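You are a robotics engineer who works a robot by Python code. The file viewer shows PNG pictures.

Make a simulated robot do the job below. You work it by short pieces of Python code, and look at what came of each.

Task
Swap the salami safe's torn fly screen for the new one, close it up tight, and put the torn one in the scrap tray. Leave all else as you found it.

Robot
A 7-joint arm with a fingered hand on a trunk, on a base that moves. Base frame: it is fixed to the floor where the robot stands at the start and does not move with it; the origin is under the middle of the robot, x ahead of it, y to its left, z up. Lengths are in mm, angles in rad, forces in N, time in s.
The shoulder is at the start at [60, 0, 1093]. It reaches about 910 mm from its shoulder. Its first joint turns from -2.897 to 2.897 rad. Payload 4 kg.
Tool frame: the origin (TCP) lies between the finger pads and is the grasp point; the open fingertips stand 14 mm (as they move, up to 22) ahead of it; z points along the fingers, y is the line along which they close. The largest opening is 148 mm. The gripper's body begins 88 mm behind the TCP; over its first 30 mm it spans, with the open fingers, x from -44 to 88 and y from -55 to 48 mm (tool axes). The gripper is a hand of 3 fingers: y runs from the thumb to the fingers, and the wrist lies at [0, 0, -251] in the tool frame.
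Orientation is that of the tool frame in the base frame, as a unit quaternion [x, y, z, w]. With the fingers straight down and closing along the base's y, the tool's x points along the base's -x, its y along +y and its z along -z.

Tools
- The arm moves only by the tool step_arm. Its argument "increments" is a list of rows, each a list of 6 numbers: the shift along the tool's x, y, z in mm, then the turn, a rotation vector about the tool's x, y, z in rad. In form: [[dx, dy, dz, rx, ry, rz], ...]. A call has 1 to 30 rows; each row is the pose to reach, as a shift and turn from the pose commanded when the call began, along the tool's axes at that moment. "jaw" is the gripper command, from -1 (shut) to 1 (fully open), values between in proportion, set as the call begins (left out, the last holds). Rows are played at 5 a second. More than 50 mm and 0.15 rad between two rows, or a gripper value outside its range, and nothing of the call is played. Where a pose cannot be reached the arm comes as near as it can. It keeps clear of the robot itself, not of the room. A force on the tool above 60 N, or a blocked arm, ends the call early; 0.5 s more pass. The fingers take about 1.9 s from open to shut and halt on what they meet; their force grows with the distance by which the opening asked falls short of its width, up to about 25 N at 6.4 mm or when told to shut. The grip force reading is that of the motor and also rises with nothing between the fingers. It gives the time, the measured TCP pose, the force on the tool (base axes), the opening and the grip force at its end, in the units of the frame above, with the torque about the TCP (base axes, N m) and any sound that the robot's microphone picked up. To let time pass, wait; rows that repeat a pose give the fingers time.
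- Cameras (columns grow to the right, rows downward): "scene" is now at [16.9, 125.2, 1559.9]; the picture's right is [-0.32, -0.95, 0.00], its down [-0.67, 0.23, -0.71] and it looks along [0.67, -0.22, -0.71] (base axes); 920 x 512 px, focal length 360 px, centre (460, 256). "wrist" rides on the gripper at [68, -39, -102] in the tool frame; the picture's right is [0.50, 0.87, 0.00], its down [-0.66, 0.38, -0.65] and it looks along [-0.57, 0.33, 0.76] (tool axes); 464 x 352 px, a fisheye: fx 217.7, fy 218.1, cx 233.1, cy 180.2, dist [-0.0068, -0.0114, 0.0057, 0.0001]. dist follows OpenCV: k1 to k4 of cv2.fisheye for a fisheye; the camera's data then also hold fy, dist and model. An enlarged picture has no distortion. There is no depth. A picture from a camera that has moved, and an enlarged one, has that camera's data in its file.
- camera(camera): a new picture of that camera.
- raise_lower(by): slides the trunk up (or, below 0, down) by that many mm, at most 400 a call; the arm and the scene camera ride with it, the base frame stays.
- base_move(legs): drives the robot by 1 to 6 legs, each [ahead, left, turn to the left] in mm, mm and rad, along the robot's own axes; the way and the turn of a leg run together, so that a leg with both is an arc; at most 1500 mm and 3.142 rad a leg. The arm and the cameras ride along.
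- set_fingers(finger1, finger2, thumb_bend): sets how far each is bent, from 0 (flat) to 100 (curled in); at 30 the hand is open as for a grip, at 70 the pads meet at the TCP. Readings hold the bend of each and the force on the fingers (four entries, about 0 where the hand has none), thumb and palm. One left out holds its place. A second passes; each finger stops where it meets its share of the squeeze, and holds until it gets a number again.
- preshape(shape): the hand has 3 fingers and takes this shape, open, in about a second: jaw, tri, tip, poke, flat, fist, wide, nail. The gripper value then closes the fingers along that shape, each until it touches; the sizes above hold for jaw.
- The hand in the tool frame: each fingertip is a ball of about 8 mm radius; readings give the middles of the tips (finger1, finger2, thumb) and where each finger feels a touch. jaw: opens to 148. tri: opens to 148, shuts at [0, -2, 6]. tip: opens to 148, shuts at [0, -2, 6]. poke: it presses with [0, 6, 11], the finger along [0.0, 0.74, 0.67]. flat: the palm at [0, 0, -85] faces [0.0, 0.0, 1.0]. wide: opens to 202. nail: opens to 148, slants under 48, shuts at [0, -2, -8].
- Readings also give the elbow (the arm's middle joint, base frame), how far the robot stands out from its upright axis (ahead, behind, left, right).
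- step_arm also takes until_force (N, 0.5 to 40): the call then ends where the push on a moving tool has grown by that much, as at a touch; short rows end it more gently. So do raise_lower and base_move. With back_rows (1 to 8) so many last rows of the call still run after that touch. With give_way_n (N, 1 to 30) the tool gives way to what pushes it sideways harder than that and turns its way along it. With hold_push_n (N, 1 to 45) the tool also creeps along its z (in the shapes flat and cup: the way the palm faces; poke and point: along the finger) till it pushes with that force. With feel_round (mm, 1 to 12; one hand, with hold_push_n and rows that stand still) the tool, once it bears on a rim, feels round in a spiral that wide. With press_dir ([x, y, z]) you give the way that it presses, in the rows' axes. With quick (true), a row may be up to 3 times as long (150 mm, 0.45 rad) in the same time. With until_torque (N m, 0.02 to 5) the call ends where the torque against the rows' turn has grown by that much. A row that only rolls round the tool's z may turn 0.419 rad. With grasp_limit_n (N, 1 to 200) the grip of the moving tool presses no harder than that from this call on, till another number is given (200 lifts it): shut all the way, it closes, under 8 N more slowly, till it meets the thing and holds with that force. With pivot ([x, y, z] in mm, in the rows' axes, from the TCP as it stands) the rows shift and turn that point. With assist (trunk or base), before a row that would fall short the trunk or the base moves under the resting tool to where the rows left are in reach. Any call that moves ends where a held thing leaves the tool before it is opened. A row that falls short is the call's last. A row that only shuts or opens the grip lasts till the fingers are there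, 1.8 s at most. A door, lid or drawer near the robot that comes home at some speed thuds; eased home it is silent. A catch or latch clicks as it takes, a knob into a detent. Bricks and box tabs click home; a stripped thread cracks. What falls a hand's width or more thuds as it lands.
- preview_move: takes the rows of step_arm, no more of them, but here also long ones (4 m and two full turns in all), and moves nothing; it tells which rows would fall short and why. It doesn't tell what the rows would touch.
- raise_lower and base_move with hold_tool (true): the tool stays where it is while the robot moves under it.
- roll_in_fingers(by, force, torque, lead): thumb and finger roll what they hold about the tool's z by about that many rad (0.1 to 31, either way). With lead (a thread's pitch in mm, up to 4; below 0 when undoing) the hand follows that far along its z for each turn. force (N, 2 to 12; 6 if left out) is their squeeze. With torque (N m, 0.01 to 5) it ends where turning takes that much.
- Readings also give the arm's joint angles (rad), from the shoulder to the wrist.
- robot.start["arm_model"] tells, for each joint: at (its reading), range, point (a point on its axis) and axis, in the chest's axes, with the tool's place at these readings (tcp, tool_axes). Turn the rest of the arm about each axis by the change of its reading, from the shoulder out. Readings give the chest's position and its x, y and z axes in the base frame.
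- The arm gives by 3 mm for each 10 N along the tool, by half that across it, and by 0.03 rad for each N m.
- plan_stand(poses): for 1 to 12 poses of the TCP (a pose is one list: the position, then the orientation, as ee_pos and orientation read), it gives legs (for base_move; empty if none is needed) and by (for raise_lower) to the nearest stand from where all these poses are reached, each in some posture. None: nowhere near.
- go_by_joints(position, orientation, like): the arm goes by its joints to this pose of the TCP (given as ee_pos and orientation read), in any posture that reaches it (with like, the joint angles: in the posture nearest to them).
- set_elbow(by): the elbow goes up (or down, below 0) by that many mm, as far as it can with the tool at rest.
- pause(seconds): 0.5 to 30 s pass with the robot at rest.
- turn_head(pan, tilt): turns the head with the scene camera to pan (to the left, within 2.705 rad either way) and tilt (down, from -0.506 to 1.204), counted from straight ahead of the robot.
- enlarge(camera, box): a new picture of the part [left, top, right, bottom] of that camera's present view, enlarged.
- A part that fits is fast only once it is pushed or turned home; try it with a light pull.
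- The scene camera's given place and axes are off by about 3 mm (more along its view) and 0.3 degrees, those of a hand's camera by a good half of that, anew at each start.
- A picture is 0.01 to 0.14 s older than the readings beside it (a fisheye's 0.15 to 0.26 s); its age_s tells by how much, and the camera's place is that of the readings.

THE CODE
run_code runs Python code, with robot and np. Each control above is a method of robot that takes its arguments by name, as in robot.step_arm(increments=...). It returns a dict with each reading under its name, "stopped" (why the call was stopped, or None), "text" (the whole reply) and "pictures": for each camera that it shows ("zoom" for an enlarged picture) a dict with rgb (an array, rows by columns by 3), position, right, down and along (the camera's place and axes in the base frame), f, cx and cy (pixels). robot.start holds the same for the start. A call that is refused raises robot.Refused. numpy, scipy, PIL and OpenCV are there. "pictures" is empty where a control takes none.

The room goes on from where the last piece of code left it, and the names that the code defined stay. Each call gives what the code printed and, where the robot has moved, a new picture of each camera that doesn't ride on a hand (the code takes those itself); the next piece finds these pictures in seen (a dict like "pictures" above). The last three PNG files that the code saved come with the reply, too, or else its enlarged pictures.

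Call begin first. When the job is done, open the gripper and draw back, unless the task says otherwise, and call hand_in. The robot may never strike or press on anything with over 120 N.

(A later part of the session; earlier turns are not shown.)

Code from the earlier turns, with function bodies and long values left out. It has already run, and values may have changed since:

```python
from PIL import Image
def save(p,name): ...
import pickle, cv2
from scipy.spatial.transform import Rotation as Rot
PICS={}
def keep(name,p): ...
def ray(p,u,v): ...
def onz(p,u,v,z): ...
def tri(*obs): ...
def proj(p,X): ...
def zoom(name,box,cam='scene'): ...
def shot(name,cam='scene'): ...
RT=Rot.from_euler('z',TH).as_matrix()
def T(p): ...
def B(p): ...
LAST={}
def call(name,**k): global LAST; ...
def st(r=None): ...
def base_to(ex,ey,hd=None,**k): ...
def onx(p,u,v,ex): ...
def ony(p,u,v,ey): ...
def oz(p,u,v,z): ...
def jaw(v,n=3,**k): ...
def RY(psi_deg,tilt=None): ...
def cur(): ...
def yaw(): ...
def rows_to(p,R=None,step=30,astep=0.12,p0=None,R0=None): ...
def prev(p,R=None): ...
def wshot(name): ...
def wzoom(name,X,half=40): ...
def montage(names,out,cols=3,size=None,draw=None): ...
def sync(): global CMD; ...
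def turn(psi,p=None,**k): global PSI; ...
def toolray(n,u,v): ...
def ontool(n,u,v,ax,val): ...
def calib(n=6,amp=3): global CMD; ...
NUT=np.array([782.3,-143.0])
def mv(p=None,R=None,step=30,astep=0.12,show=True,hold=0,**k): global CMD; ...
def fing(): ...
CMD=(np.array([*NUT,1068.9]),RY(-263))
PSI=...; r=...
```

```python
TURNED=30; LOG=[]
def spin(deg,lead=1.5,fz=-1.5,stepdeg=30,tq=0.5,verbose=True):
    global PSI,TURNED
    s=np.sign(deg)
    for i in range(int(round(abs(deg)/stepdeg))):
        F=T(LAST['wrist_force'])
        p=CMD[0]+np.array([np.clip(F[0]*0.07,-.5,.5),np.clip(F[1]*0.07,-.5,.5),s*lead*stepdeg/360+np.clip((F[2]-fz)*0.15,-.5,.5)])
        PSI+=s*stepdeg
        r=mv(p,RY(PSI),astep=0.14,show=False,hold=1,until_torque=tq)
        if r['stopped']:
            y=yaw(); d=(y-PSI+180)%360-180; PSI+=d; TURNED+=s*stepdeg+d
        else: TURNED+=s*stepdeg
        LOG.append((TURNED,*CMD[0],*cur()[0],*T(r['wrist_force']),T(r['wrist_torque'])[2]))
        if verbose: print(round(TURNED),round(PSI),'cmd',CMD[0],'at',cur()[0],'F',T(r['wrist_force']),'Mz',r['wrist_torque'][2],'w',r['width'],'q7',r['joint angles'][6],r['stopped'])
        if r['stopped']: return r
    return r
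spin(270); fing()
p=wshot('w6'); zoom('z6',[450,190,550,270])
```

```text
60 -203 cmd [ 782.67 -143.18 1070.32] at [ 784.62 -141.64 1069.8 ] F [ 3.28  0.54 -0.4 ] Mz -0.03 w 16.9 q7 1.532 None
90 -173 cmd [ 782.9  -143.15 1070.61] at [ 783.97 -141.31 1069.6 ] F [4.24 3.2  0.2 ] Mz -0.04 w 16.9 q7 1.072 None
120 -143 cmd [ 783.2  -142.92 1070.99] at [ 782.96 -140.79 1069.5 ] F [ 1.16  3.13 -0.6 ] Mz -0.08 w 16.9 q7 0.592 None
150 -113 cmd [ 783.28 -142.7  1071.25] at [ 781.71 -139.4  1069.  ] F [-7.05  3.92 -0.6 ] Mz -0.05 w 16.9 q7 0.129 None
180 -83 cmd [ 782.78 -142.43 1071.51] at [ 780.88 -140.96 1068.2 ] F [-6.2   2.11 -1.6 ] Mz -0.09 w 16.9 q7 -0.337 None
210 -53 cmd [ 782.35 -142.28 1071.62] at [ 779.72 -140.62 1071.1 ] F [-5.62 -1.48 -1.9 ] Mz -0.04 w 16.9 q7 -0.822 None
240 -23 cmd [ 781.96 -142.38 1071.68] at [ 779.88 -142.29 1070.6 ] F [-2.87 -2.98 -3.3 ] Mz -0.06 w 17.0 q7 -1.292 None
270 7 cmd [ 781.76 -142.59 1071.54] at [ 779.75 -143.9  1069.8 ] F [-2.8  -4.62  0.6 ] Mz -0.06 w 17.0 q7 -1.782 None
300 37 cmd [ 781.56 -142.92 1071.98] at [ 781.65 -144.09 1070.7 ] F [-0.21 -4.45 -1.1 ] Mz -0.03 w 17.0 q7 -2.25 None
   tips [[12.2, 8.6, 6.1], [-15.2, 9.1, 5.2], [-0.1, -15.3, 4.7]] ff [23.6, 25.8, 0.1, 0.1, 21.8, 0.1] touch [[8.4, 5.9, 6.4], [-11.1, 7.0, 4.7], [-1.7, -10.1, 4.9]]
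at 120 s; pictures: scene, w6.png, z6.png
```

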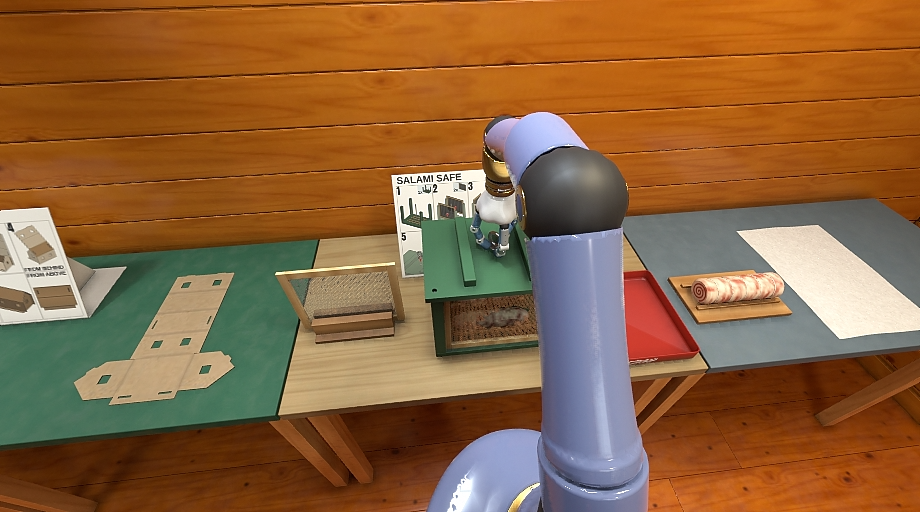

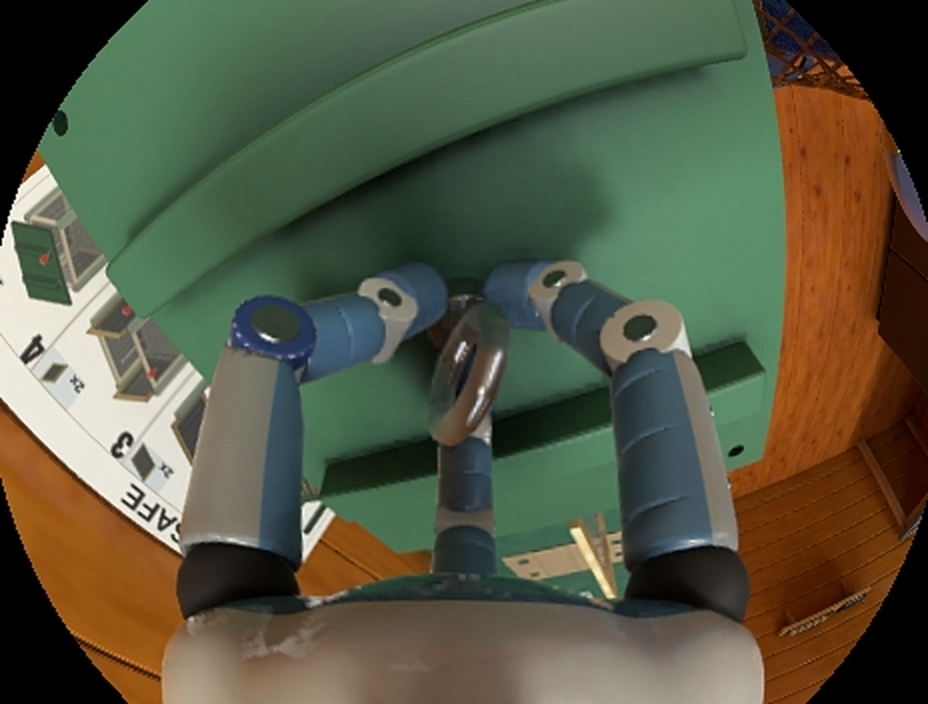

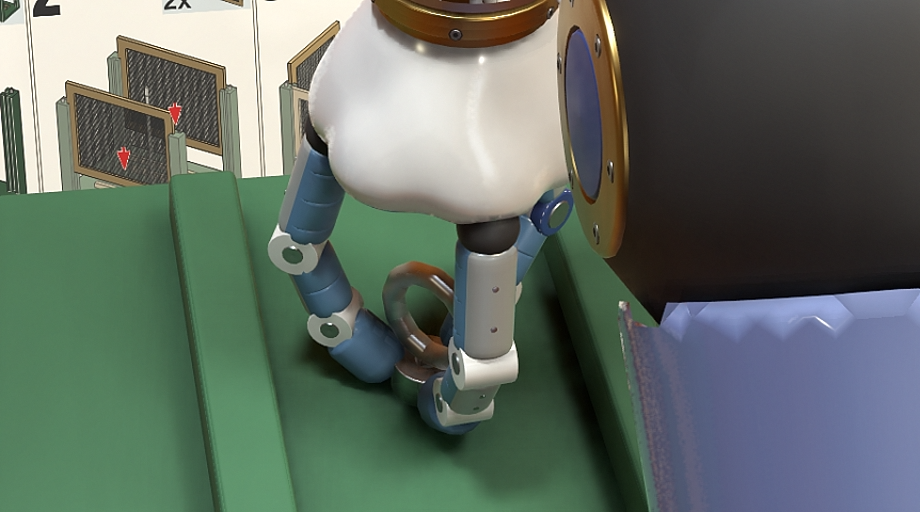

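```python
def Fmean(s=1.0):
    r=call('pause',seconds=s); return T(r['wrist_force']),T(r['wrist_torque'])
def pulltest(d=2):
    p=CMD[0].copy(); F0=Fmean()[0]
    mv(p+[0,0,d],step=0.7,show=False); F1=Fmean()[0]; z=cur()[0][2]
    mv(p,show=False); print('pull',F0,F1,z); return F1[2]-F0[2]
d=pulltest()
NUT=np.array([782.0,-142.3])
def regrip(psi,z,lim=12):
    jaw(-0.28,5)
    mv([*NUT,z+1],show=False)
    turn(psi,[*NUT,z+1],show=False,astep=0.14)
    mv([*NUT,z],show=False)
    jaw(-1,8,grasp_limit_n=lim); st(); fing()
if d<-2:
    jaw(-0.28,5); st(); fing()
    p=wshot('w7')
```

```text
pull [-1.72 -4.34 -0.5 ] [-1.58 -4.16 -5.4 ] 1071.2
t 126.0 T [ 781.55 -144.07 1070.8 ] y [-0.601, 0.799, -0.0] z [-0.003, -0.003, -1.0] F [-0.47 -0.31 -0.6 ] M [-0.02  0.   -0.02] w 54.8 g 0.0 stop None []
   tips [[30.5, 17.9, 6.0], [-29.6, 17.7, 5.5], [0.2, -33.9, 4.6]] ff [0.0, 0.0, 0.0, 0.1, 0.0, 0.0] touch None
at 126 s; pictures: scene, w7.png
```

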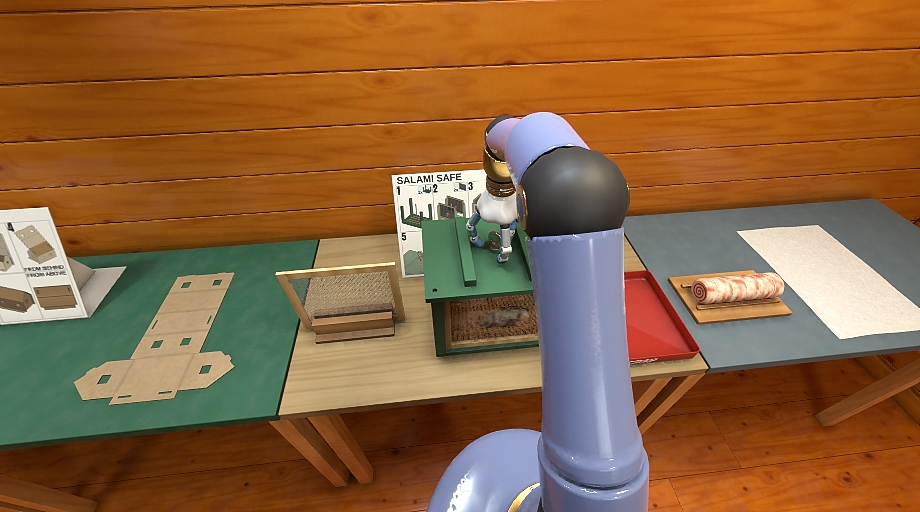

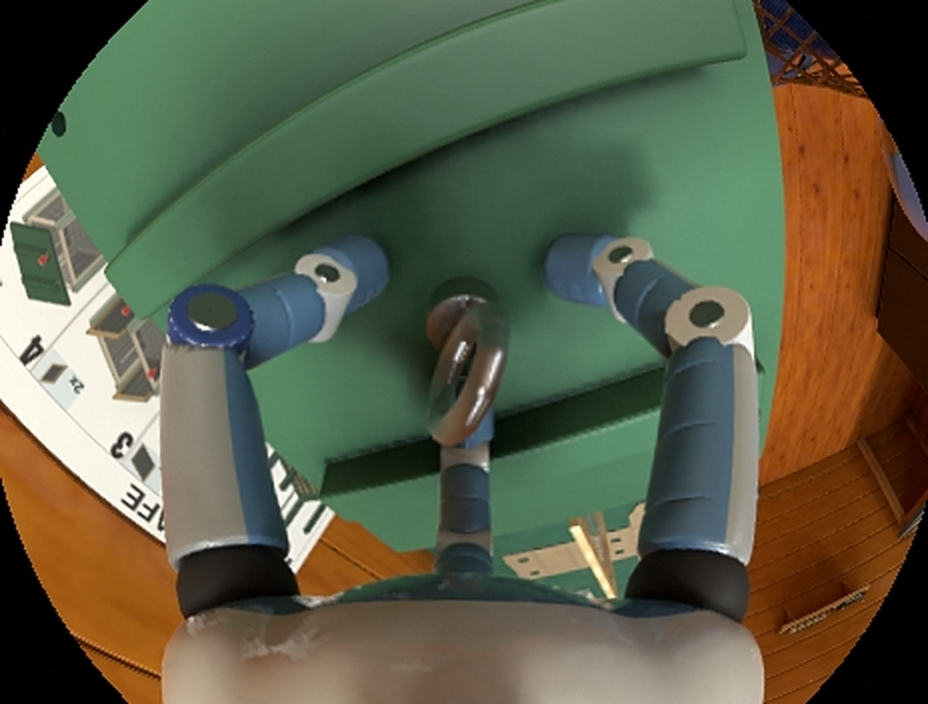

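```python
regrip(-263,1071.0)
spin(300,lead=2,fz=-2); fing()
d=pulltest()
p=wshot('w8'); zoom('z8',[450,190,550,270])
```

```text
t 140.8 T [ 781.72 -142.78 1070.3 ] y [-0.993, -0.122, 0.003] z [-0.003, 0.0, -1.0] F [-0.53  0.42 -0.3 ] M [-0.03  0.04  0.  ] w 20.3 g 12.4 stop None []
   tips [[13.5, 7.8, 4.3], [-15.4, 8.3, 4.9], [0.3, -16.7, 5.0]] ff [10.5, 9.1, 0.0, 0.0, 9.7, 0.1] touch [[10.1, 5.5, 4.8], [-10.2, 7.4, 4.5], [1.4, -11.2, 4.8]]
330 -233 cmd [ 781.96 -142.27 1071.42] at [ 781.7  -142.87 1070.4 ] F [-1.39  0.19  0.4 ] Mz -0.04 w 20.3 q7 2.023 None
360 -203 cmd [ 781.87 -142.26 1071.95] at [ 782.46 -143.14 1072.1 ] F [ 0.87 -1.2  -2.9 ] Mz -0.05 w 20.1 q7 1.543 None
390 -173 cmd [ 781.93 -142.34 1071.98] at [ 782.62 -143.37 1072.4 ] F [-1.12  0.03 -3.1 ] Mz -0.03 w 20.0 q7 1.077 None
420 -143 cmd [ 781.85 -142.34 1071.98] at [ 782.85 -143.73 1072.3 ] F [-1.46 -0.62 -0.7 ] Mz -0.04 w 20.0 q7 0.609 None
450 -113 cmd [ 781.75 -142.38 1072.34] at [ 782.77 -143.61 1072.6 ] F [ 1.69 -1.68 -2.1 ] Mz -0.03 w 20.0 q7 0.138 None
480 -83 cmd [ 781.87 -142.5  1072.5 ] at [ 781.93 -143.23 1071.2 ] F [ 1.44 -1.42 -2.5 ] Mz -0.06 w 20.2 q7 -0.337 None
510 -53 cmd [ 781.97 -142.6  1072.59] at [ 781.95 -143.13 1071.5 ] F [ 1.04  0.09 -3.4 ] Mz -0.04 w 20.1 q7 -0.808 None
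540 -23 cmd [ 782.04 -142.59 1072.54] at [ 782.98 -142.63 1073.  ] F [-0.59 -0.39 -3.4 ] Mz 0.01 w 20.2 q7 -1.292 None
570 7 cmd [ 782.   -142.62 1072.5 ] at [ 782.57 -142.65 1072.7 ] F [-1.31  0.58 -0.8 ] Mz -0.03 w 20.9 q7 -1.766 None
600 37 cmd [ 781.91 -142.58 1072.85] at [ 782.45 -142.72 1072.9 ] F [-1.28 -0.24 -0.9 ] Mz -0.03 w 20.9 q7 -2.253 None
   tips [[13.8, 8.3, 5.7], [-14.8, 9.0, 5.0], [0.1, -17.3, 5.4]] ff [11.1, 9.1, 0.0, 0.1, 9.9, 0.1] touch [[10.2, 5.1, 6.5], [-10.6, 6.2, 4.3], [0.4, -10.7, 5.5]]
pull [-0.86  0.79 -1.9 ] [-1.76  0.88 -5.3 ] 1072.9
at 157 s; pictures: scene, w8.png, z8.png
```

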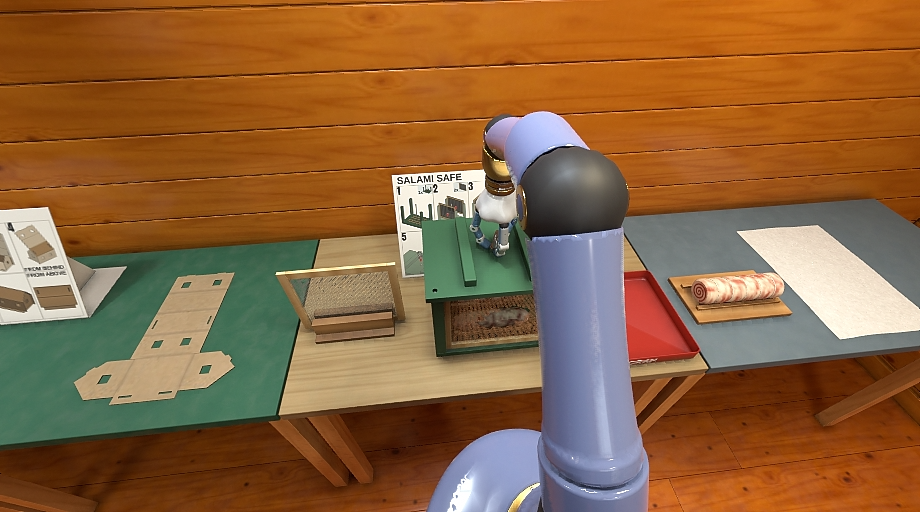

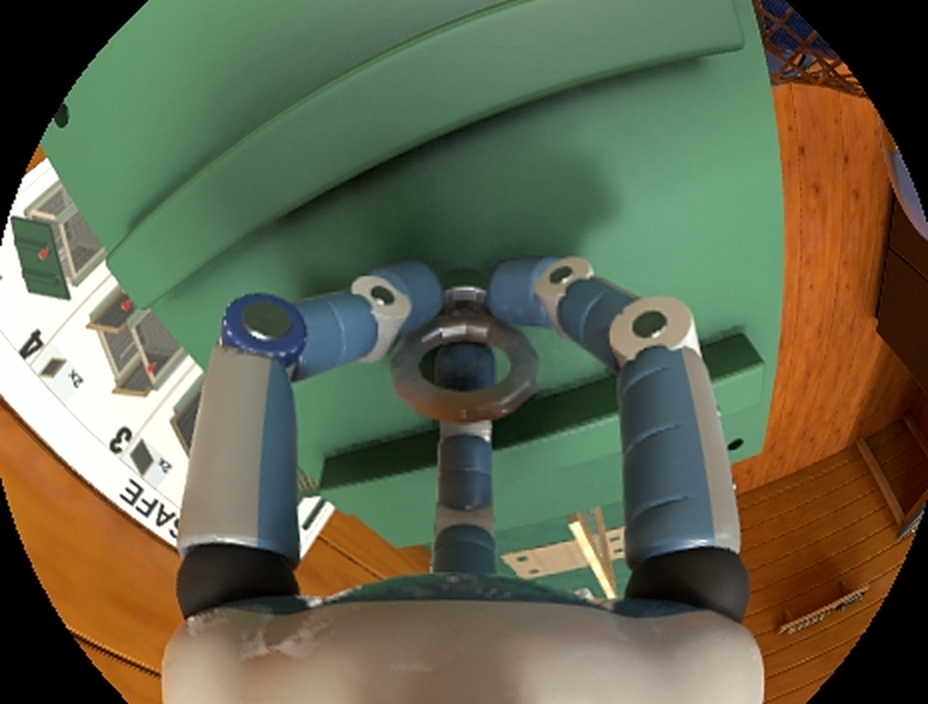

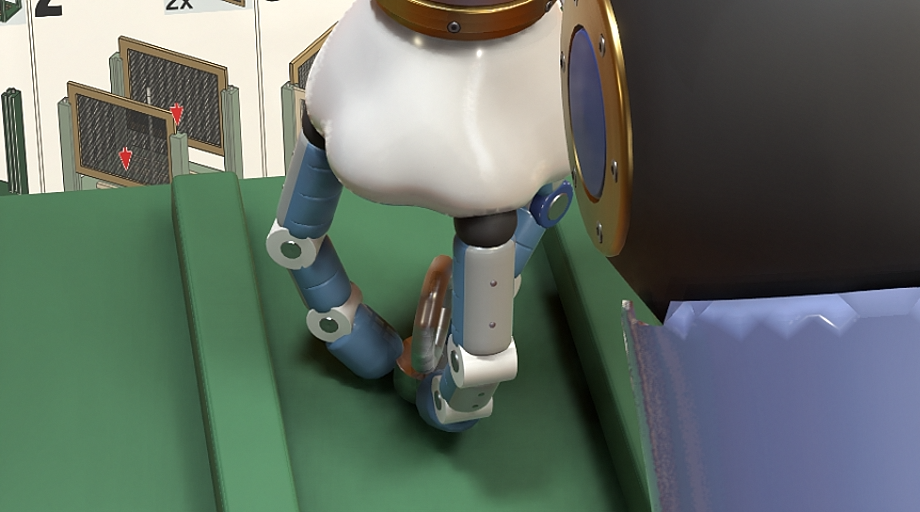

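```python
NUT=np.array([782.0,-142.45])
for k in range(3):
    regrip(-263,1069.5+1.25*TURNED/360)
    spin(300,lead=1.3,fz=-2.5,verbose=False)
    print(np.array(LOG[-10:])[:,[0,3,6,7,8,9,10]])
    F0=Fmean()[0]
    d=pulltest()
    if d>-2 or F0[2]>-0.9: print('maybe free'); break
p=wshot('w9'); zoom('z9',[450,190,550,270])
```

```text
t 171.5 T [ 782.97 -141.2  1071.8 ] y [-0.992, -0.125, 0.003] z [-0.003, 0.0, -1.0] F [ 0.83  1.05 -0.3 ] M [ 0.04 -0.02 -0.03] w 17.9 g 9.0 stop None []
   tips [[16.6, 10.2, 5.1], [-14.4, 7.4, 6.3], [-0.1, -16.4, 5.5]] ff [6.3, 7.9, 0.0, 0.0, 9.1, 0.1] touch [[10.8, 5.8, 6.1], [-10.6, 5.0, 5.1], [-1.0, -11.2, 5.9]]
[[ 630.   1072.02 1073.3     0.23    2.1     0.2    -0.03]
 [ 660.   1072.53 1073.4    -0.44    0.81    0.5     0.  ]
 [ 690.   1073.09 1072.8    -1.68    2.7    -2.4     0.  ]
 [ 720.   1073.22 1072.8    -2.82    3.14   -0.5    -0.04]
 [ 750.   1073.62 1073.     -4.18    0.06   -2.3    -0.05]
 [ 780.   1073.76 1073.5    -0.69   -2.82   -0.7    -0.02]
 [ 810.   1074.14 1073.3    -2.35   -1.96   -0.5    -0.07]
 [ 840.   1074.55 1073.7    -1.15   -4.05   -2.     -0.02]
 [ 870.   1074.73 1074.3     0.66   -5.65   -1.4    -0.05]
 [ 900.   1075.01 1074.5     3.17   -2.91   -5.3    -0.07]]
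pull [ 2.94 -2.56 -5.4 ] [ 3.59 -1.87 -9.2 ] 1074.9
t 206.7 T [ 782.42 -141.39 1073.1 ] y [-0.993, -0.122, 0.004] z [-0.004, 0.002, -1.0] F [-0.71  1.48  0.6 ] M [ 0.03 -0.01  0.  ] w 19.7 g 8.2 stop None []
   tips [[15.2, 8.9, 5.0], [-14.8, 8.1, 6.1], [0.3, -17.2, 3.7]] ff [7.2, 8.1, 0.0, 0.0, 6.0, 0.0] touch [[9.6, 5.4, 4.4], [-9.3, 6.6, 5.8], [0.8, -10.8, 5.0]]
[[ 930.   1073.2  1073.8    -1.64    0.96   -1.     -0.06]
 [ 960.   1073.53 1072.8    -2.5    -0.7     1.3    -0.07]
 [ 990.   1074.14 1073.6    -3.39   -0.11   -1.5    -0.06]
 [1020.   1074.4  1073.8    -1.48   -1.22   -1.9    -0.06]
 [1050.   1074.6  1075.     -1.11   -3.34   -0.9    -0.01]
 [1080.   1074.94 1074.5    -1.55   -2.03   -1.     -0.05]
 [1110.   1075.28 1074.7     1.58   -3.19   -0.6    -0.08]
 [1140.   1075.67 1075.6     2.23   -3.02   -2.5    -0.03]
 [1170.   1075.78 1075.7     2.74   -1.08   -2.8    -0.02]
 [1200.   1075.84 1075.2     2.09    1.71   -1.9    -0.05]]
pull [ 2.8   1.66 -1.8 ] [ 4.28  0.94 -6.7 ] 1075.3
t 243.3 T [ 782.27 -143.09 1074.  ] y [-0.992, -0.125, 0.005] z [-0.004, -0.004, -1.0] F [-0.68 -1.29  0.  ] M [-0.04  0.04 -0.03] w 18.2 g 7.7 stop None []
   tips [[14.9, 9.6, 5.7], [-14.8, 8.8, 5.1], [-0.5, -15.9, 6.8]] ff [8.2, 7.0, 0.0, 0.0, 8.3, 0.0] touch [[11.2, 5.5, 6.1], [-10.6, 5.4, 4.8], [-0.5, -10.8, 5.1]]
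[[1230.   1074.15 1074.5     1.43   -0.5     0.6    -0.05]
 [1260.   1074.72 1074.8    -0.1     0.02   -1.2    -0.04]
 [1290.   1075.03 1074.9     0.69    0.88   -3.4    -0.07]
 [1320.   1075.   1075.     -0.99    1.13   -2.3    -0.04]
 [1350.   1075.14 1074.9     0.68    1.8     0.1    -0.04]
 [1380.   1075.64 1075.4    -1.2     0.15   -2.4    -0.1 ]
 [1410.   1075.76 1075.     -3.46   -0.4    -2.7    -0.06]
 [1440.   1075.84 1074.9    -4.67   -0.35   -3.5    -0.04]
 [1470.   1075.8  1075.4    -2.39   -2.16   -4.7    -0.06]
 [1500.   1075.57 1074.9    -2.12   -4.26   -1.1    -0.07]]
pull [-1.21 -4.34 -1.5 ] [-1.9  -2.26 -6.7 ] 1075.3
maybe free
at 261 s; pictures: scene, w9.png, z9.png
```

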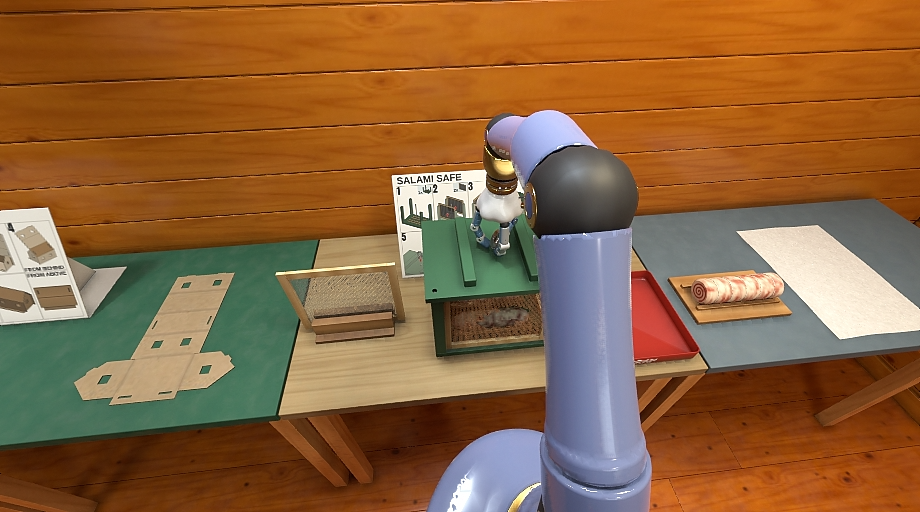

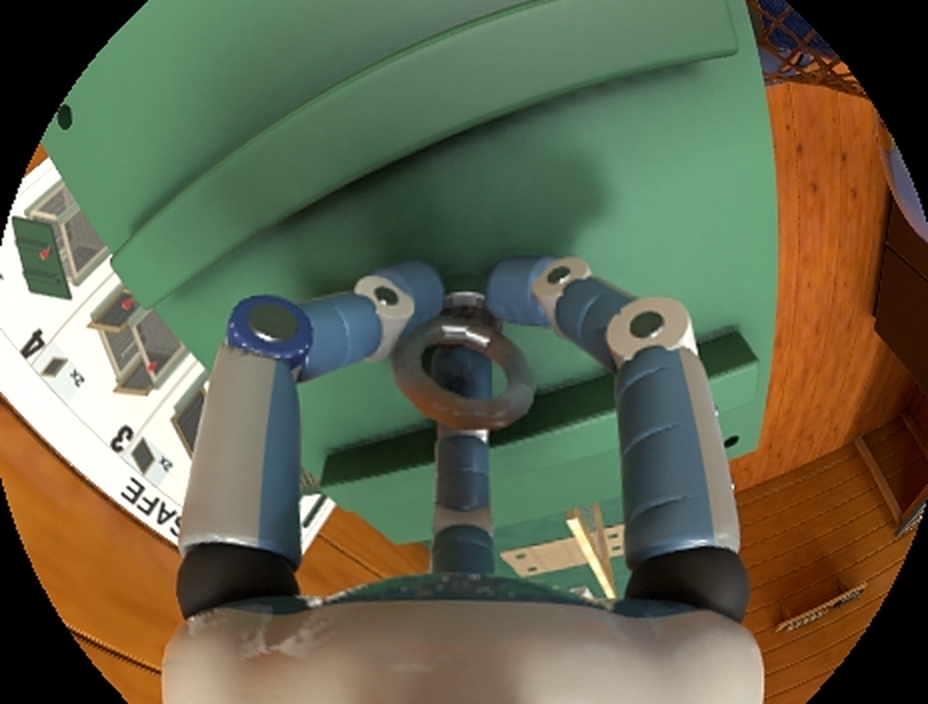

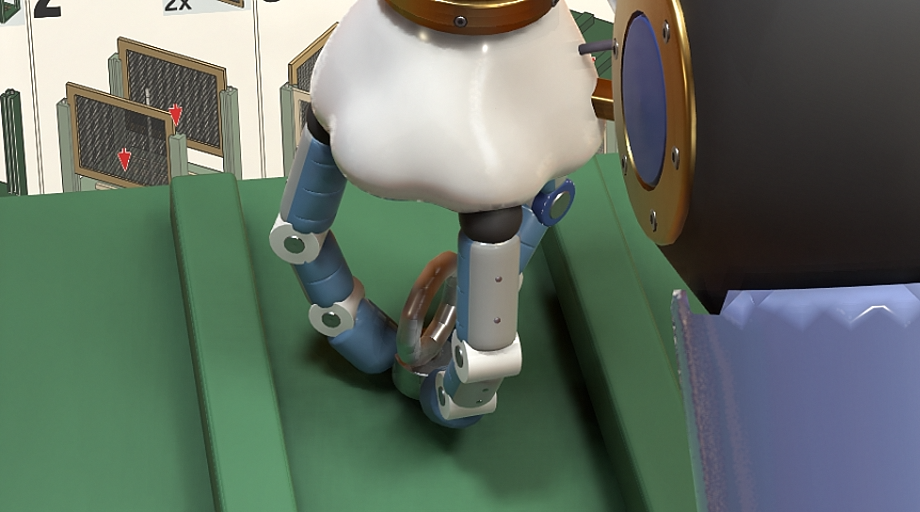

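```python
def spin2(deg,**k):
    # unscrew; ends early when the nut no longer resists the light pull
    global LOG
    n0=len(LOG)
    for i in range(int(deg/30)):
        r=spin(30,verbose=False,**k)
        if r['stopped']: print(r['stopped']); break
        if CMD[0][2]>1069.5+1.4*TURNED/360+3.5: print('rose'); break
    print(np.array(LOG[n0:])[:,[0,3,6,7,8,9,10]])
for k in range(3):
    regrip(-263,1069.5+1.35*TURNED/360,lim=14)
    spin2(300,lead=1.4,fz=-2.5)
    d=pulltest()
    if d>-2: print('maybe free'); break
p=wshot('w9'); zoom('z9',[450,190,550,270])
```

```text
t 277.0 T [ 782.59 -142.04 1075.6 ] y [-0.992, -0.127, 0.008] z [-0.008, 0.0, -1.0] F [-0.59  0.12  0.  ] M [ 0.    0.01 -0.01] w 21.3 g 14.3 stop None []
   tips [[14.7, 8.3, 4.8], [-14.3, 7.4, 5.8], [0.2, -17.0, 5.0]] ff [12.2, 12.3, 0.0, 0.1, 10.4, 0.0] touch [[9.7, 6.1, 5.4], [-9.0, 6.4, 5.1], [1.1, -12.2, 4.7]]
[[1530.   1075.62 1075.8    -1.1     0.13   -0.3    -0.07]
 [1560.   1076.06 1076.     -2.94    2.56    1.     -0.05]
 [1590.   1076.68 1076.2    -1.49   -0.3    -2.5    -0.06]
 [1620.   1076.8  1078.2    -1.68   -1.18    0.1    -0.05]
 [1650.   1077.3  1078.5    -2.9    -1.64   -2.3    -0.04]
 [1680.   1077.45 1077.     -0.95   -3.58   -1.7    -0.02]
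 [1710.   1077.69 1077.2     0.7    -3.01   -1.3    -0.06]
 [1740.   1077.98 1076.7     2.58   -1.36   -1.9    -0.06]
 [1770.   1078.19 1076.7     3.4    -1.32   -0.3     0.  ]
 [1800.   1078.64 1077.4     2.38    1.14   -3.3    -0.05]]
pull [ 2.83  2.78 -1.9 ] [ 1.64  1.5  -6.8 ] 1079.0
t 307.4 T [ 783.16 -142.26 1077.8 ] y [-0.992, -0.125, 0.004] z [-0.004, 0.002, -1.0] F [0.98 2.25 0.1 ] M [ 0.02 -0.01 -0.01] w 16.5 g 9.7 stop None []
   tips [[15.4, 9.0, 6.3], [-15.2, 8.9, 6.4], [0.2, -15.6, 5.9]] ff [9.4, 8.7, 0.0, 0.1, 11.7, 0.0] touch [[11.6, 4.5, 5.4], [-10.2, 5.3, 5.9], [0.1, -10.7, 6.3]]
[[1830.   1076.76 1077.7    -0.31   -0.04    2.      0.01]
 [1860.   1077.37 1077.8    -0.78    0.16   -0.3    -0.02]
 [1890.   1077.82 1078.1    -1.08   -0.28    1.      0.05]
 [1920.   1078.44 1078.2     0.19   -0.55    0.      0.01]
 [1950.   1078.93 1078.7    -0.06    0.22   -1.     -0.01]
 [1980.   1079.27 1079.7    -0.1     0.02   -0.5     0.04]
 [2010.   1079.69 1079.7    -0.42   -0.53   -1.5    -0.01]
 [2040.   1079.95 1079.5    -0.06    0.22   -1.4     0.03]
 [2070.   1080.23 1079.1    -0.09    1.04    0.     -0.02]
 [2100.   1080.73 1080.5    -0.25    0.26   -0.8    -0.02]]
pull [-0.06  0.22 -0.4 ] [ 0.26  0.25 -0.4 ] 1082.6
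maybe free
at 326 s; pictures: scene, w9.png, z9.png
```

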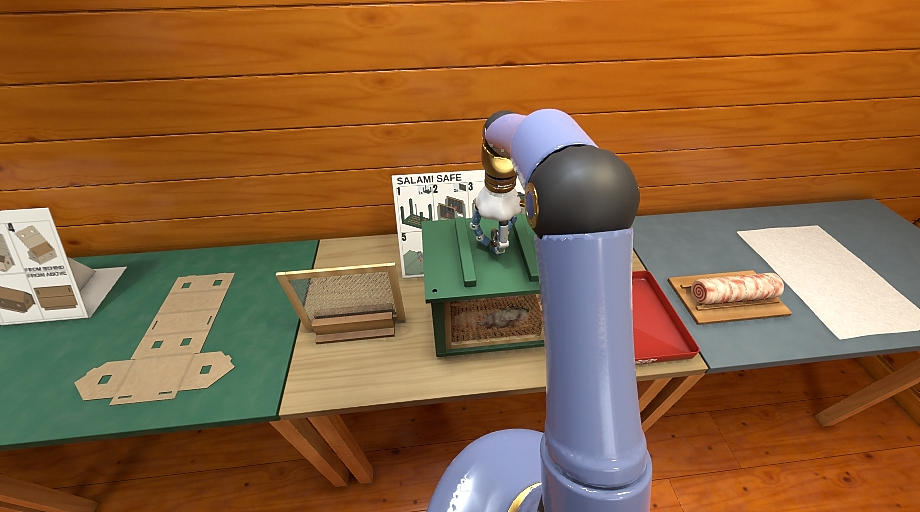

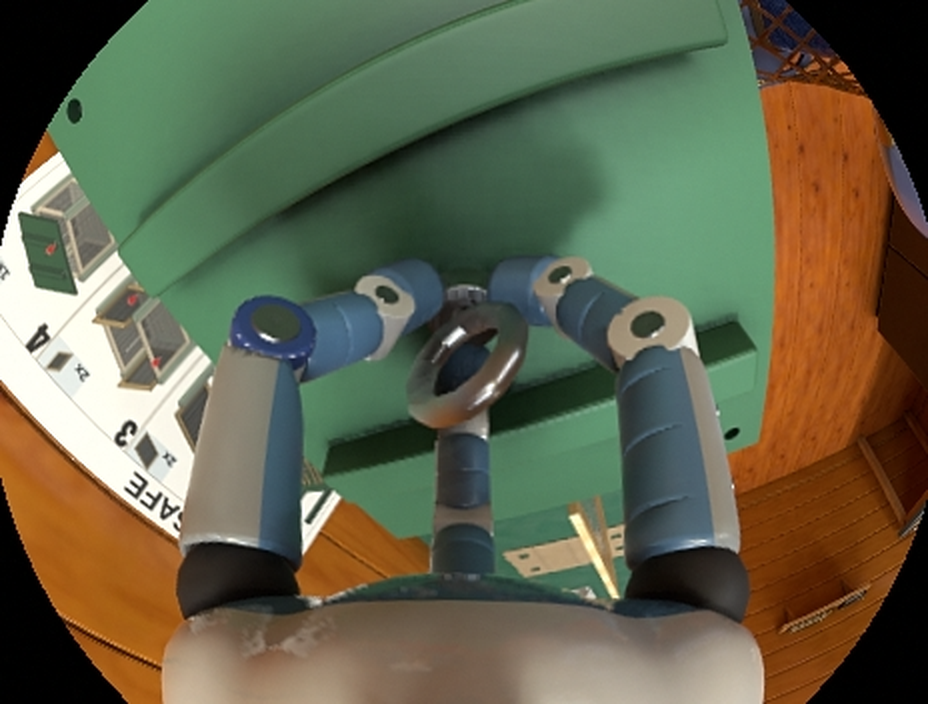

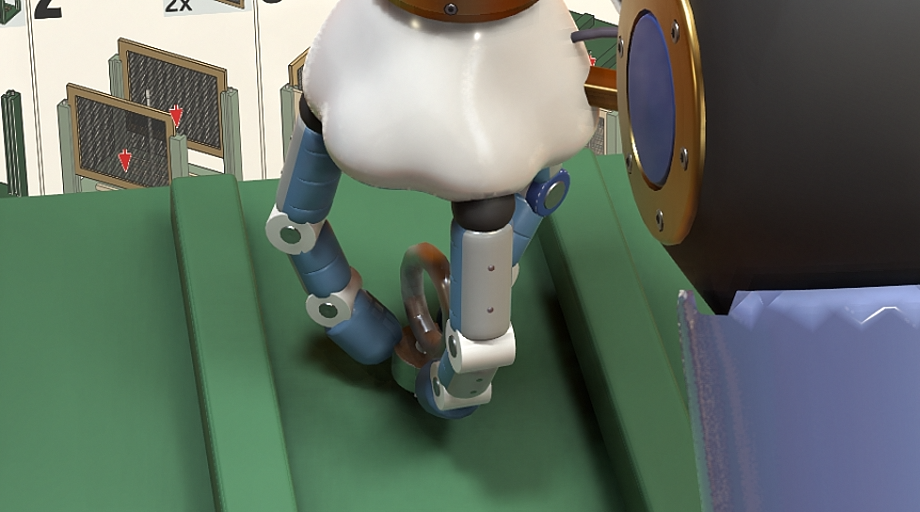

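```python
mv(CMD[0]+[0,0,15],step=2,until_force=4)
mv([*NUT,1150],step=10); fing()
p=wshot('w10'); wzoom('rod',[*NUT,1056],30); Image.fromarray(PICS['rod']['rgb']).save('rod.png')
def ortho(n,z,xr=(500,1250),yr=(-1150,900),s=0.6,out='o.png',grid=100):
    p=PICS[n]; H=int((xr[1]-xr[0])*s); W=int((yr[1]-yr[0])*s)
    X=xr[1]-(np.arange(H)+.5)/s; Y=yr[1]-(np.arange(W)+.5)/s
    P=np.stack([*np.meshgrid(X,Y,indexing='ij'),np.full((H,W),z)],-1)@RT.T-np.array(p['position'])
    c=np.stack([P@np.array(p[k]) for k in ('right','down','along')],-1)
    x=c[...,0]/c[...,2]; y=c[...,1]/c[...,2]
    if 'dist' in p:
        r=np.hypot(x,y)+1e-9; t=np.arctan2(np.hypot(c[...,0],c[...,1]),c[...,2]); k=p['dist']; td=t*(1+k[0]*t**2+k[1]*t**4+k[2]*t**6+k[3]*t**8); h=np.hypot(c[...,0],c[...,1])+1e-9; x=c[...,0]/h*td; y=c[...,1]/h*td
    im=cv2.remap(p['rgb'],(p['cx']+p['f']*x-.5).astype('f4'),(p['cy']+p.get('fy',p['f'])*y-.5).astype('f4'),cv2.INTER_CUBIC)
    if grid:
        ov=im.copy()
        for g in np.arange(np.ceil(xr[0]/grid)*grid,xr[1],grid):
            v=int((xr[1]-g)*s); cv2.line(ov,(0,v),(W,v),(255,255,255),1); cv2.putText(im,str(int(g)),(2,v-2),0,0.4,(0,255,255),1);cv2.putText(ov,str(int(g)),(2,v-2),0,0.4,(0,255,255),1)
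        for g in np.arange(np.ceil(yr[0]/grid)*grid,yr[1],grid):
            u=int((yr[1]-g)*s); cv2.line(ov,(u,0),(u,H),(255,255,255),1); cv2.putText(im,str(int(g)),(u+2,12),0,0.4,(0,255,255),1);cv2.putText(ov,str(int(g)),(u+2,12),0,0.4,(0,255,255),1)
        im=cv2.addWeighted(im,0.7,ov,0.3,0)
    if out: Image.fromarray(im).save(out)
    return im
shot('s10'); a=ortho('s3',792,out=None); b=ortho('s10',792,out=None); Image.fromarray(np.vstack([a,b])).save('o.png')
Image.fromarray(PICS['rod']['rgb']).save('rod.png')
```

```text
t 328.2 T [ 784.35 -142.41 1094.5 ] y [-0.598, 0.802, -0.002] z [-0.003, -0.005, -1.0] F [ 0.15 -0.24 -0.8 ] M [0.01 0.01 0.  ] w 16.1 g 13.8 stop None []
   q [-0.051, 0.532, -0.042, 1.4, 0.017, 1.213, -2.21] err [ 2.47 -0.13 -1.23] [-0.27  0.17 -0.28]
t 329.8 T [ 782.59 -142.04 1149.1 ] y [-0.598, 0.802, -0.004] z [-0.003, -0.007, -1.0] F [ 0.9 -0.6 -0.4] M [-0.   -0.01 -0.02] w 16.1 g 13.9 stop None []
   q [-0.045, 0.497, -0.037, 1.283, 0.012, 1.363, -2.208] err [ 0.59  0.41 -0.9 ] [-0.39  0.15 -0.28]
   tips [[15.0, 8.0, 5.9], [-15.3, 8.7, 5.1], [0.2, -16.4, 6.2]] ff [13.4, 12.6, 0.0, 0.0, 16.4, 0.0] touch [[10.8, 4.7, 5.9], [-10.2, 4.8, 5.6], [0.1, -11.1, 6.3]]
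at 330 s; pictures: scene, s10.png, o.png, rod.png
```

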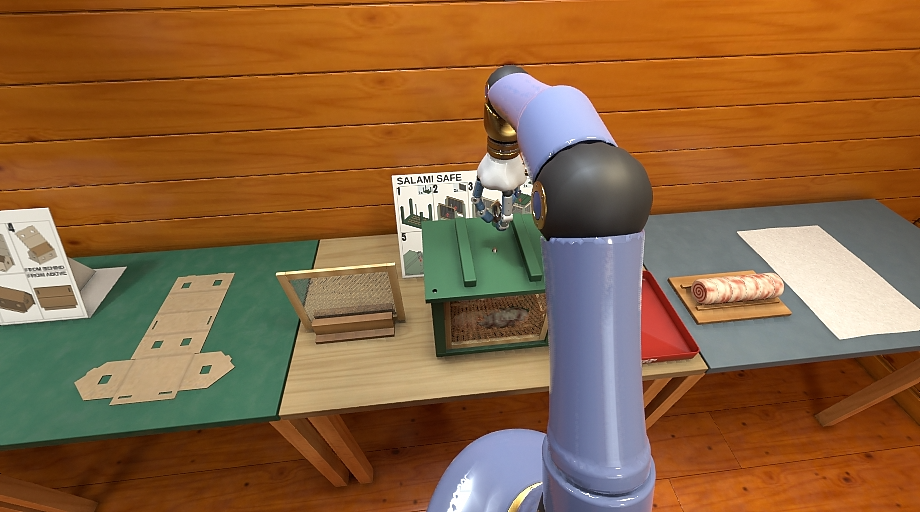

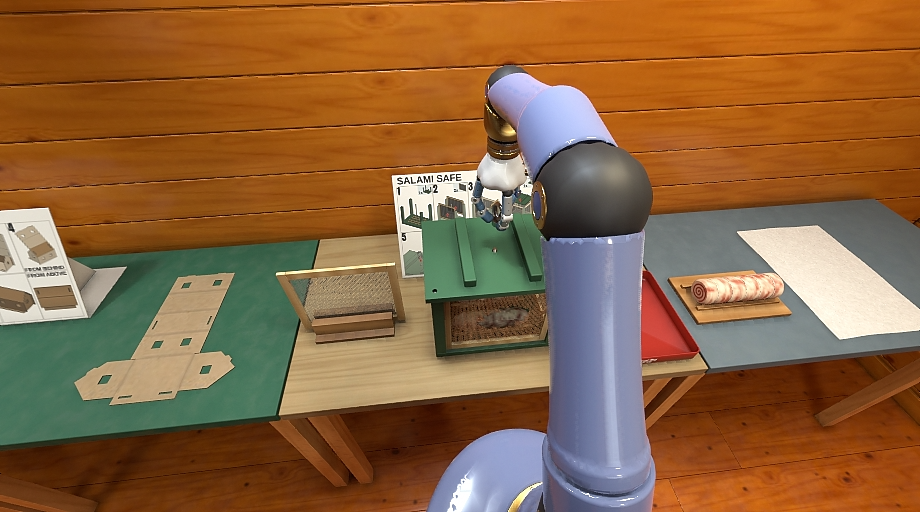

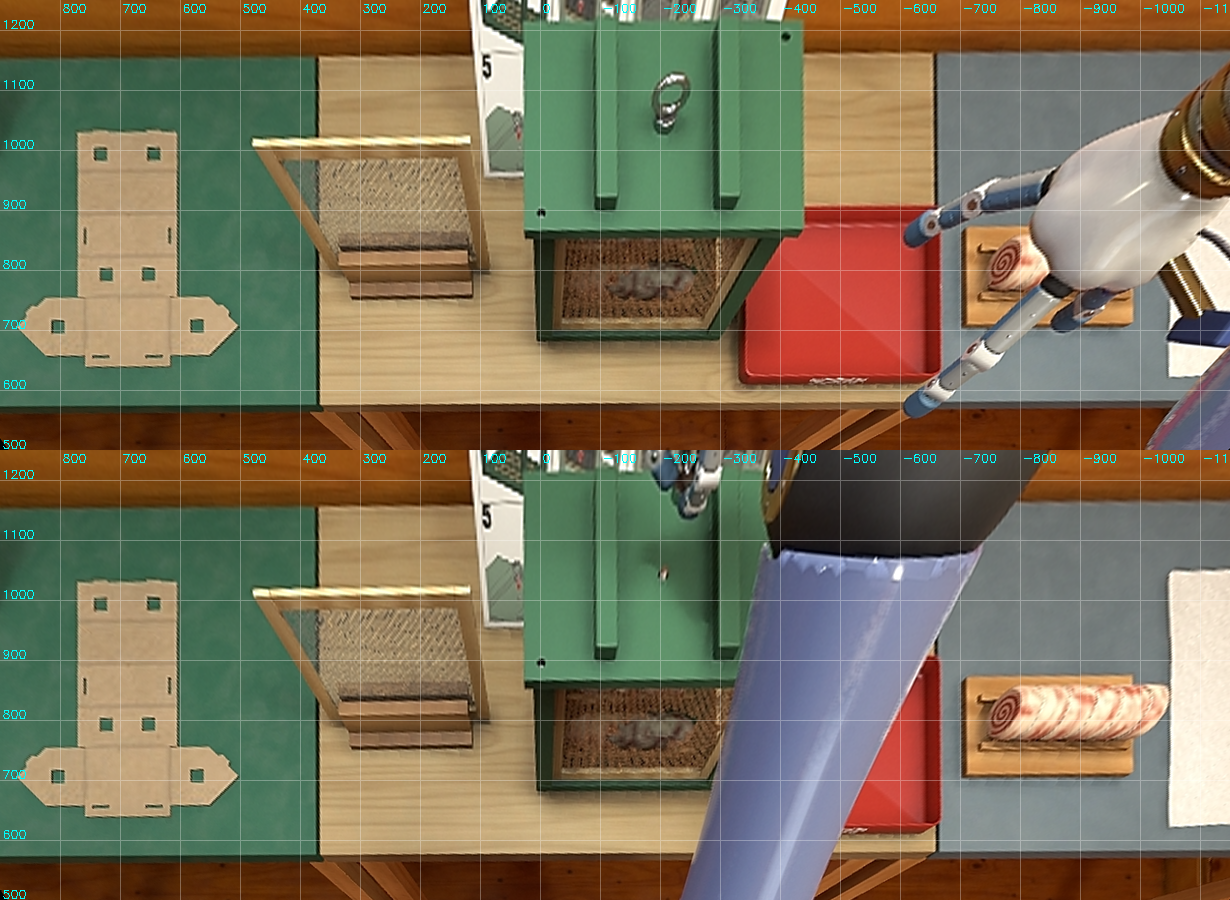

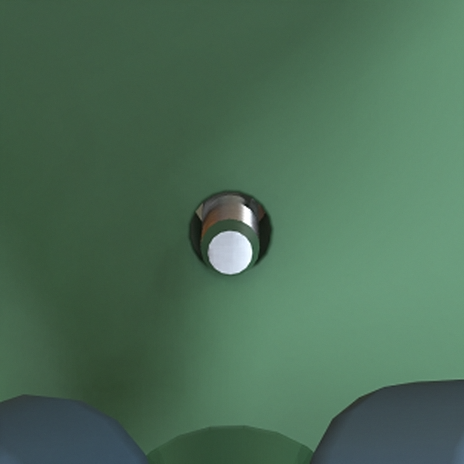

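```python
print('rod',oz('rod',230,252,1063),'hole',oz('rod',230,230,1052.5),oz('rod',189,230,1052.5),oz('rod',272,230,1052.5))
mv([650,-100,1150]); turn(20,[650,200,1130])
prev([650,200,805],RY(20))
mv([650,200,960]); 
mv([650,200,835],step=15,until_force=5)
p=wshot('w11')
```

```text
rod [ 781.43 -143.8  1063.  ] hole [ 781.89 -142.73 1052.5 ] [ 787.05 -144.95 1052.5 ] [ 776.6  -140.46 1052.5 ]
t 331.7 T [ 650.3   -98.98 1150.9 ] y [-0.6, 0.8, -0.005] z [-0.001, -0.006, -1.0] F [ 0.08 -0.12 -1.3 ] M [0.   0.02 0.03] w 16.1 g 14.3 stop None []
   q [-0.127, 0.108, 0.012, 1.833, -0.007, 1.203, -2.077] err [0.3  1.02 0.9 ] [-0.36  0.04 -0.13]
t 334.3 T [ 649.77  199.23 1129.4 ] y [-0.346, 0.938, 0.004] z [-0.006, 0.002, -1.0] F [ 0.31  0.04 -0.4 ] M [ 0.03 -0.04 -0.01] w 16.1 g 14.4 stop None []
   q [-0.648, 0.522, 0.141, 1.312, -0.066, 1.318, -1.138] err [-0.23 -0.77 -0.6 ] [0.09 0.35 0.25]
every row is in reach
fingertips at the last pose, as now bent (base frame): [[579.0, 328.0, 800.0], [605.0, 344.0, 801.0], [605.0, 315.0, 800.0]]
t 335.9 T [649.79 198.82 959.4 ] y [-0.344, 0.939, -0.001] z [-0.002, -0.002, -1.0] F [ 0.22  0.06 -0.9 ] M [0.03 0.03 0.05] w 16.1 g 13.6 stop None []
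   q [-0.648, 0.707, 0.136, 1.553, -0.113, 0.89, -1.103] err [-0.21 -1.18 -0.6 ] [-0.12  0.11  0.11]
t 341.4 T [649.73 198.53 834.4 ] y [-0.344, 0.939, 0.0] z [0.0, 0.0, -1.0] F [-0.31 -0.04 -0.3 ] M [-0.02 -0.01 -0.05] w 16.0 g 13.1 stop None []
   q [-0.677, 0.948, 0.096, 1.548, -0.127, 0.653, -1.093] err [-0.27 -1.47 -0.6 ] [0.   0.   0.11]
at 342 s; pictures: scene, w11.png
```

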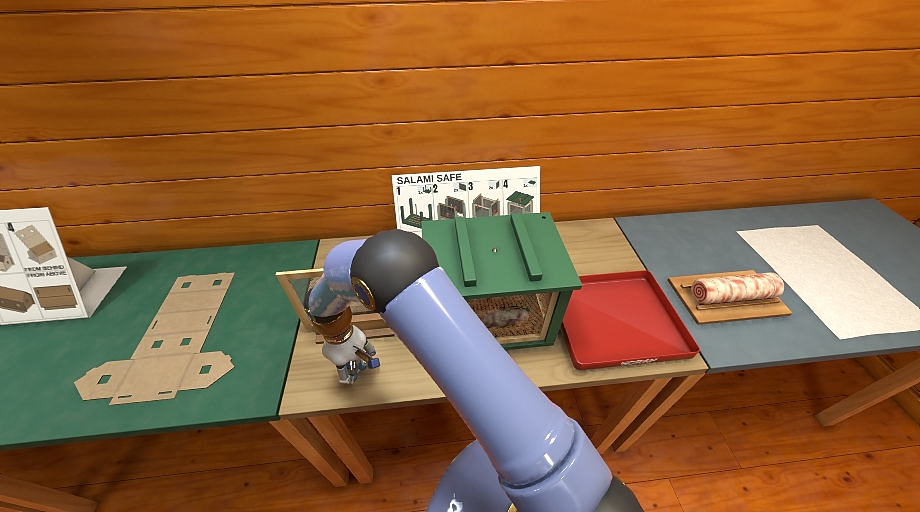

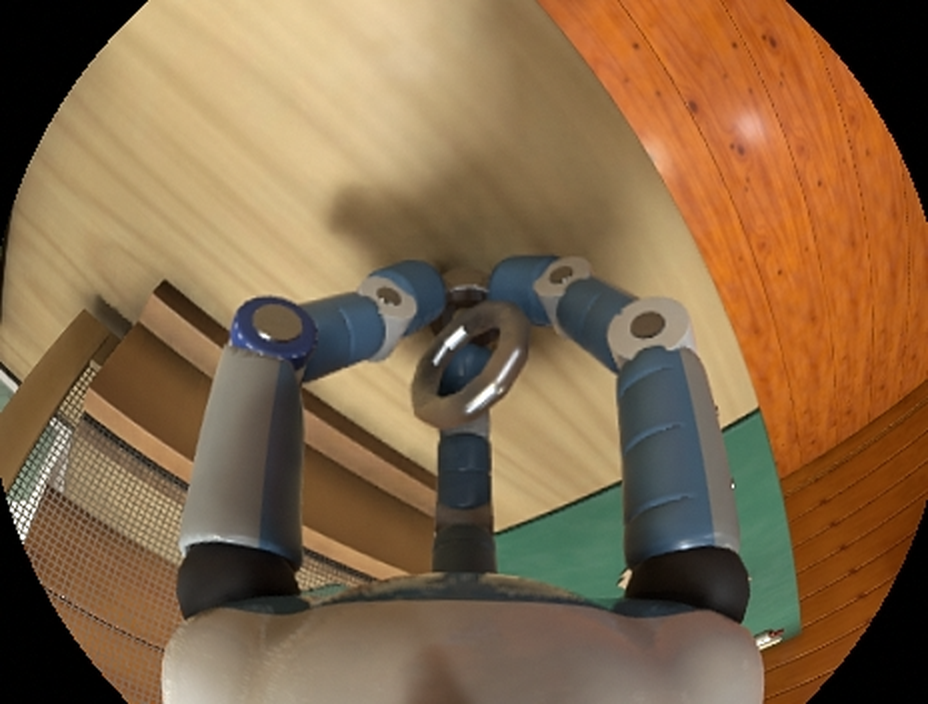

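```python
r=mv([650,200,800],step=1.5,until_force=3); fing()
if r['stopped']:
    NUTPARK=CMD[0].copy(); print(Fmean())
    jaw(-0.2,6); p=wshot('w12')
    mv([650,200,900],step=10)
    p=wshot('w13')
```

```text
t 345.4 T [648.81 199.03 817.2 ] y [-0.344, 0.939, 0.0] z [0.0, 0.0, -1.0] F [ 0.39 -0.08  1.1 ] M [-0.03 -0.01  0.01] w 16.1 g 14.2 stop stopped in row 15: the force on the tool changed by as much as was asked; the commanded pose now lies on the row's line, as far along as the tool got []
   q [-0.679, 0.984, 0.094, 1.536, -0.133, 0.628, -1.087] err [-1.19 -0.97  0.  ] [0.   0.   0.11]
   tips [[15.2, 9.7, 5.5], [-14.8, 8.1, 6.0], [-0.2, -14.3, 6.1]] ff [13.9, 12.2, 0.0, 0.0, 15.7, 0.1] touch [[10.8, 5.0, 6.0], [-10.0, 6.5, 6.2], [0.2, -9.7, 6.3]]
(array([0.05, 0.71, 0.3 ]), array([ 0.02, -0.02, -0.05]))
t 351.7 T [649.46 199.71 899.9 ] y [-0.344, 0.939, 0.0] z [0.0, 0.0, -1.0] F [0.53 0.6  0.1 ] M [0.01 0.02 0.06] w 58.4 g 0.0 stop None []
   q [-0.66, 0.812, 0.122, 1.567, -0.126, 0.77, -1.093] err [-0.54 -0.29 -0.1 ] [0.   0.   0.11]
at 352 s; pictures: scene, w12.png, w13.png
```

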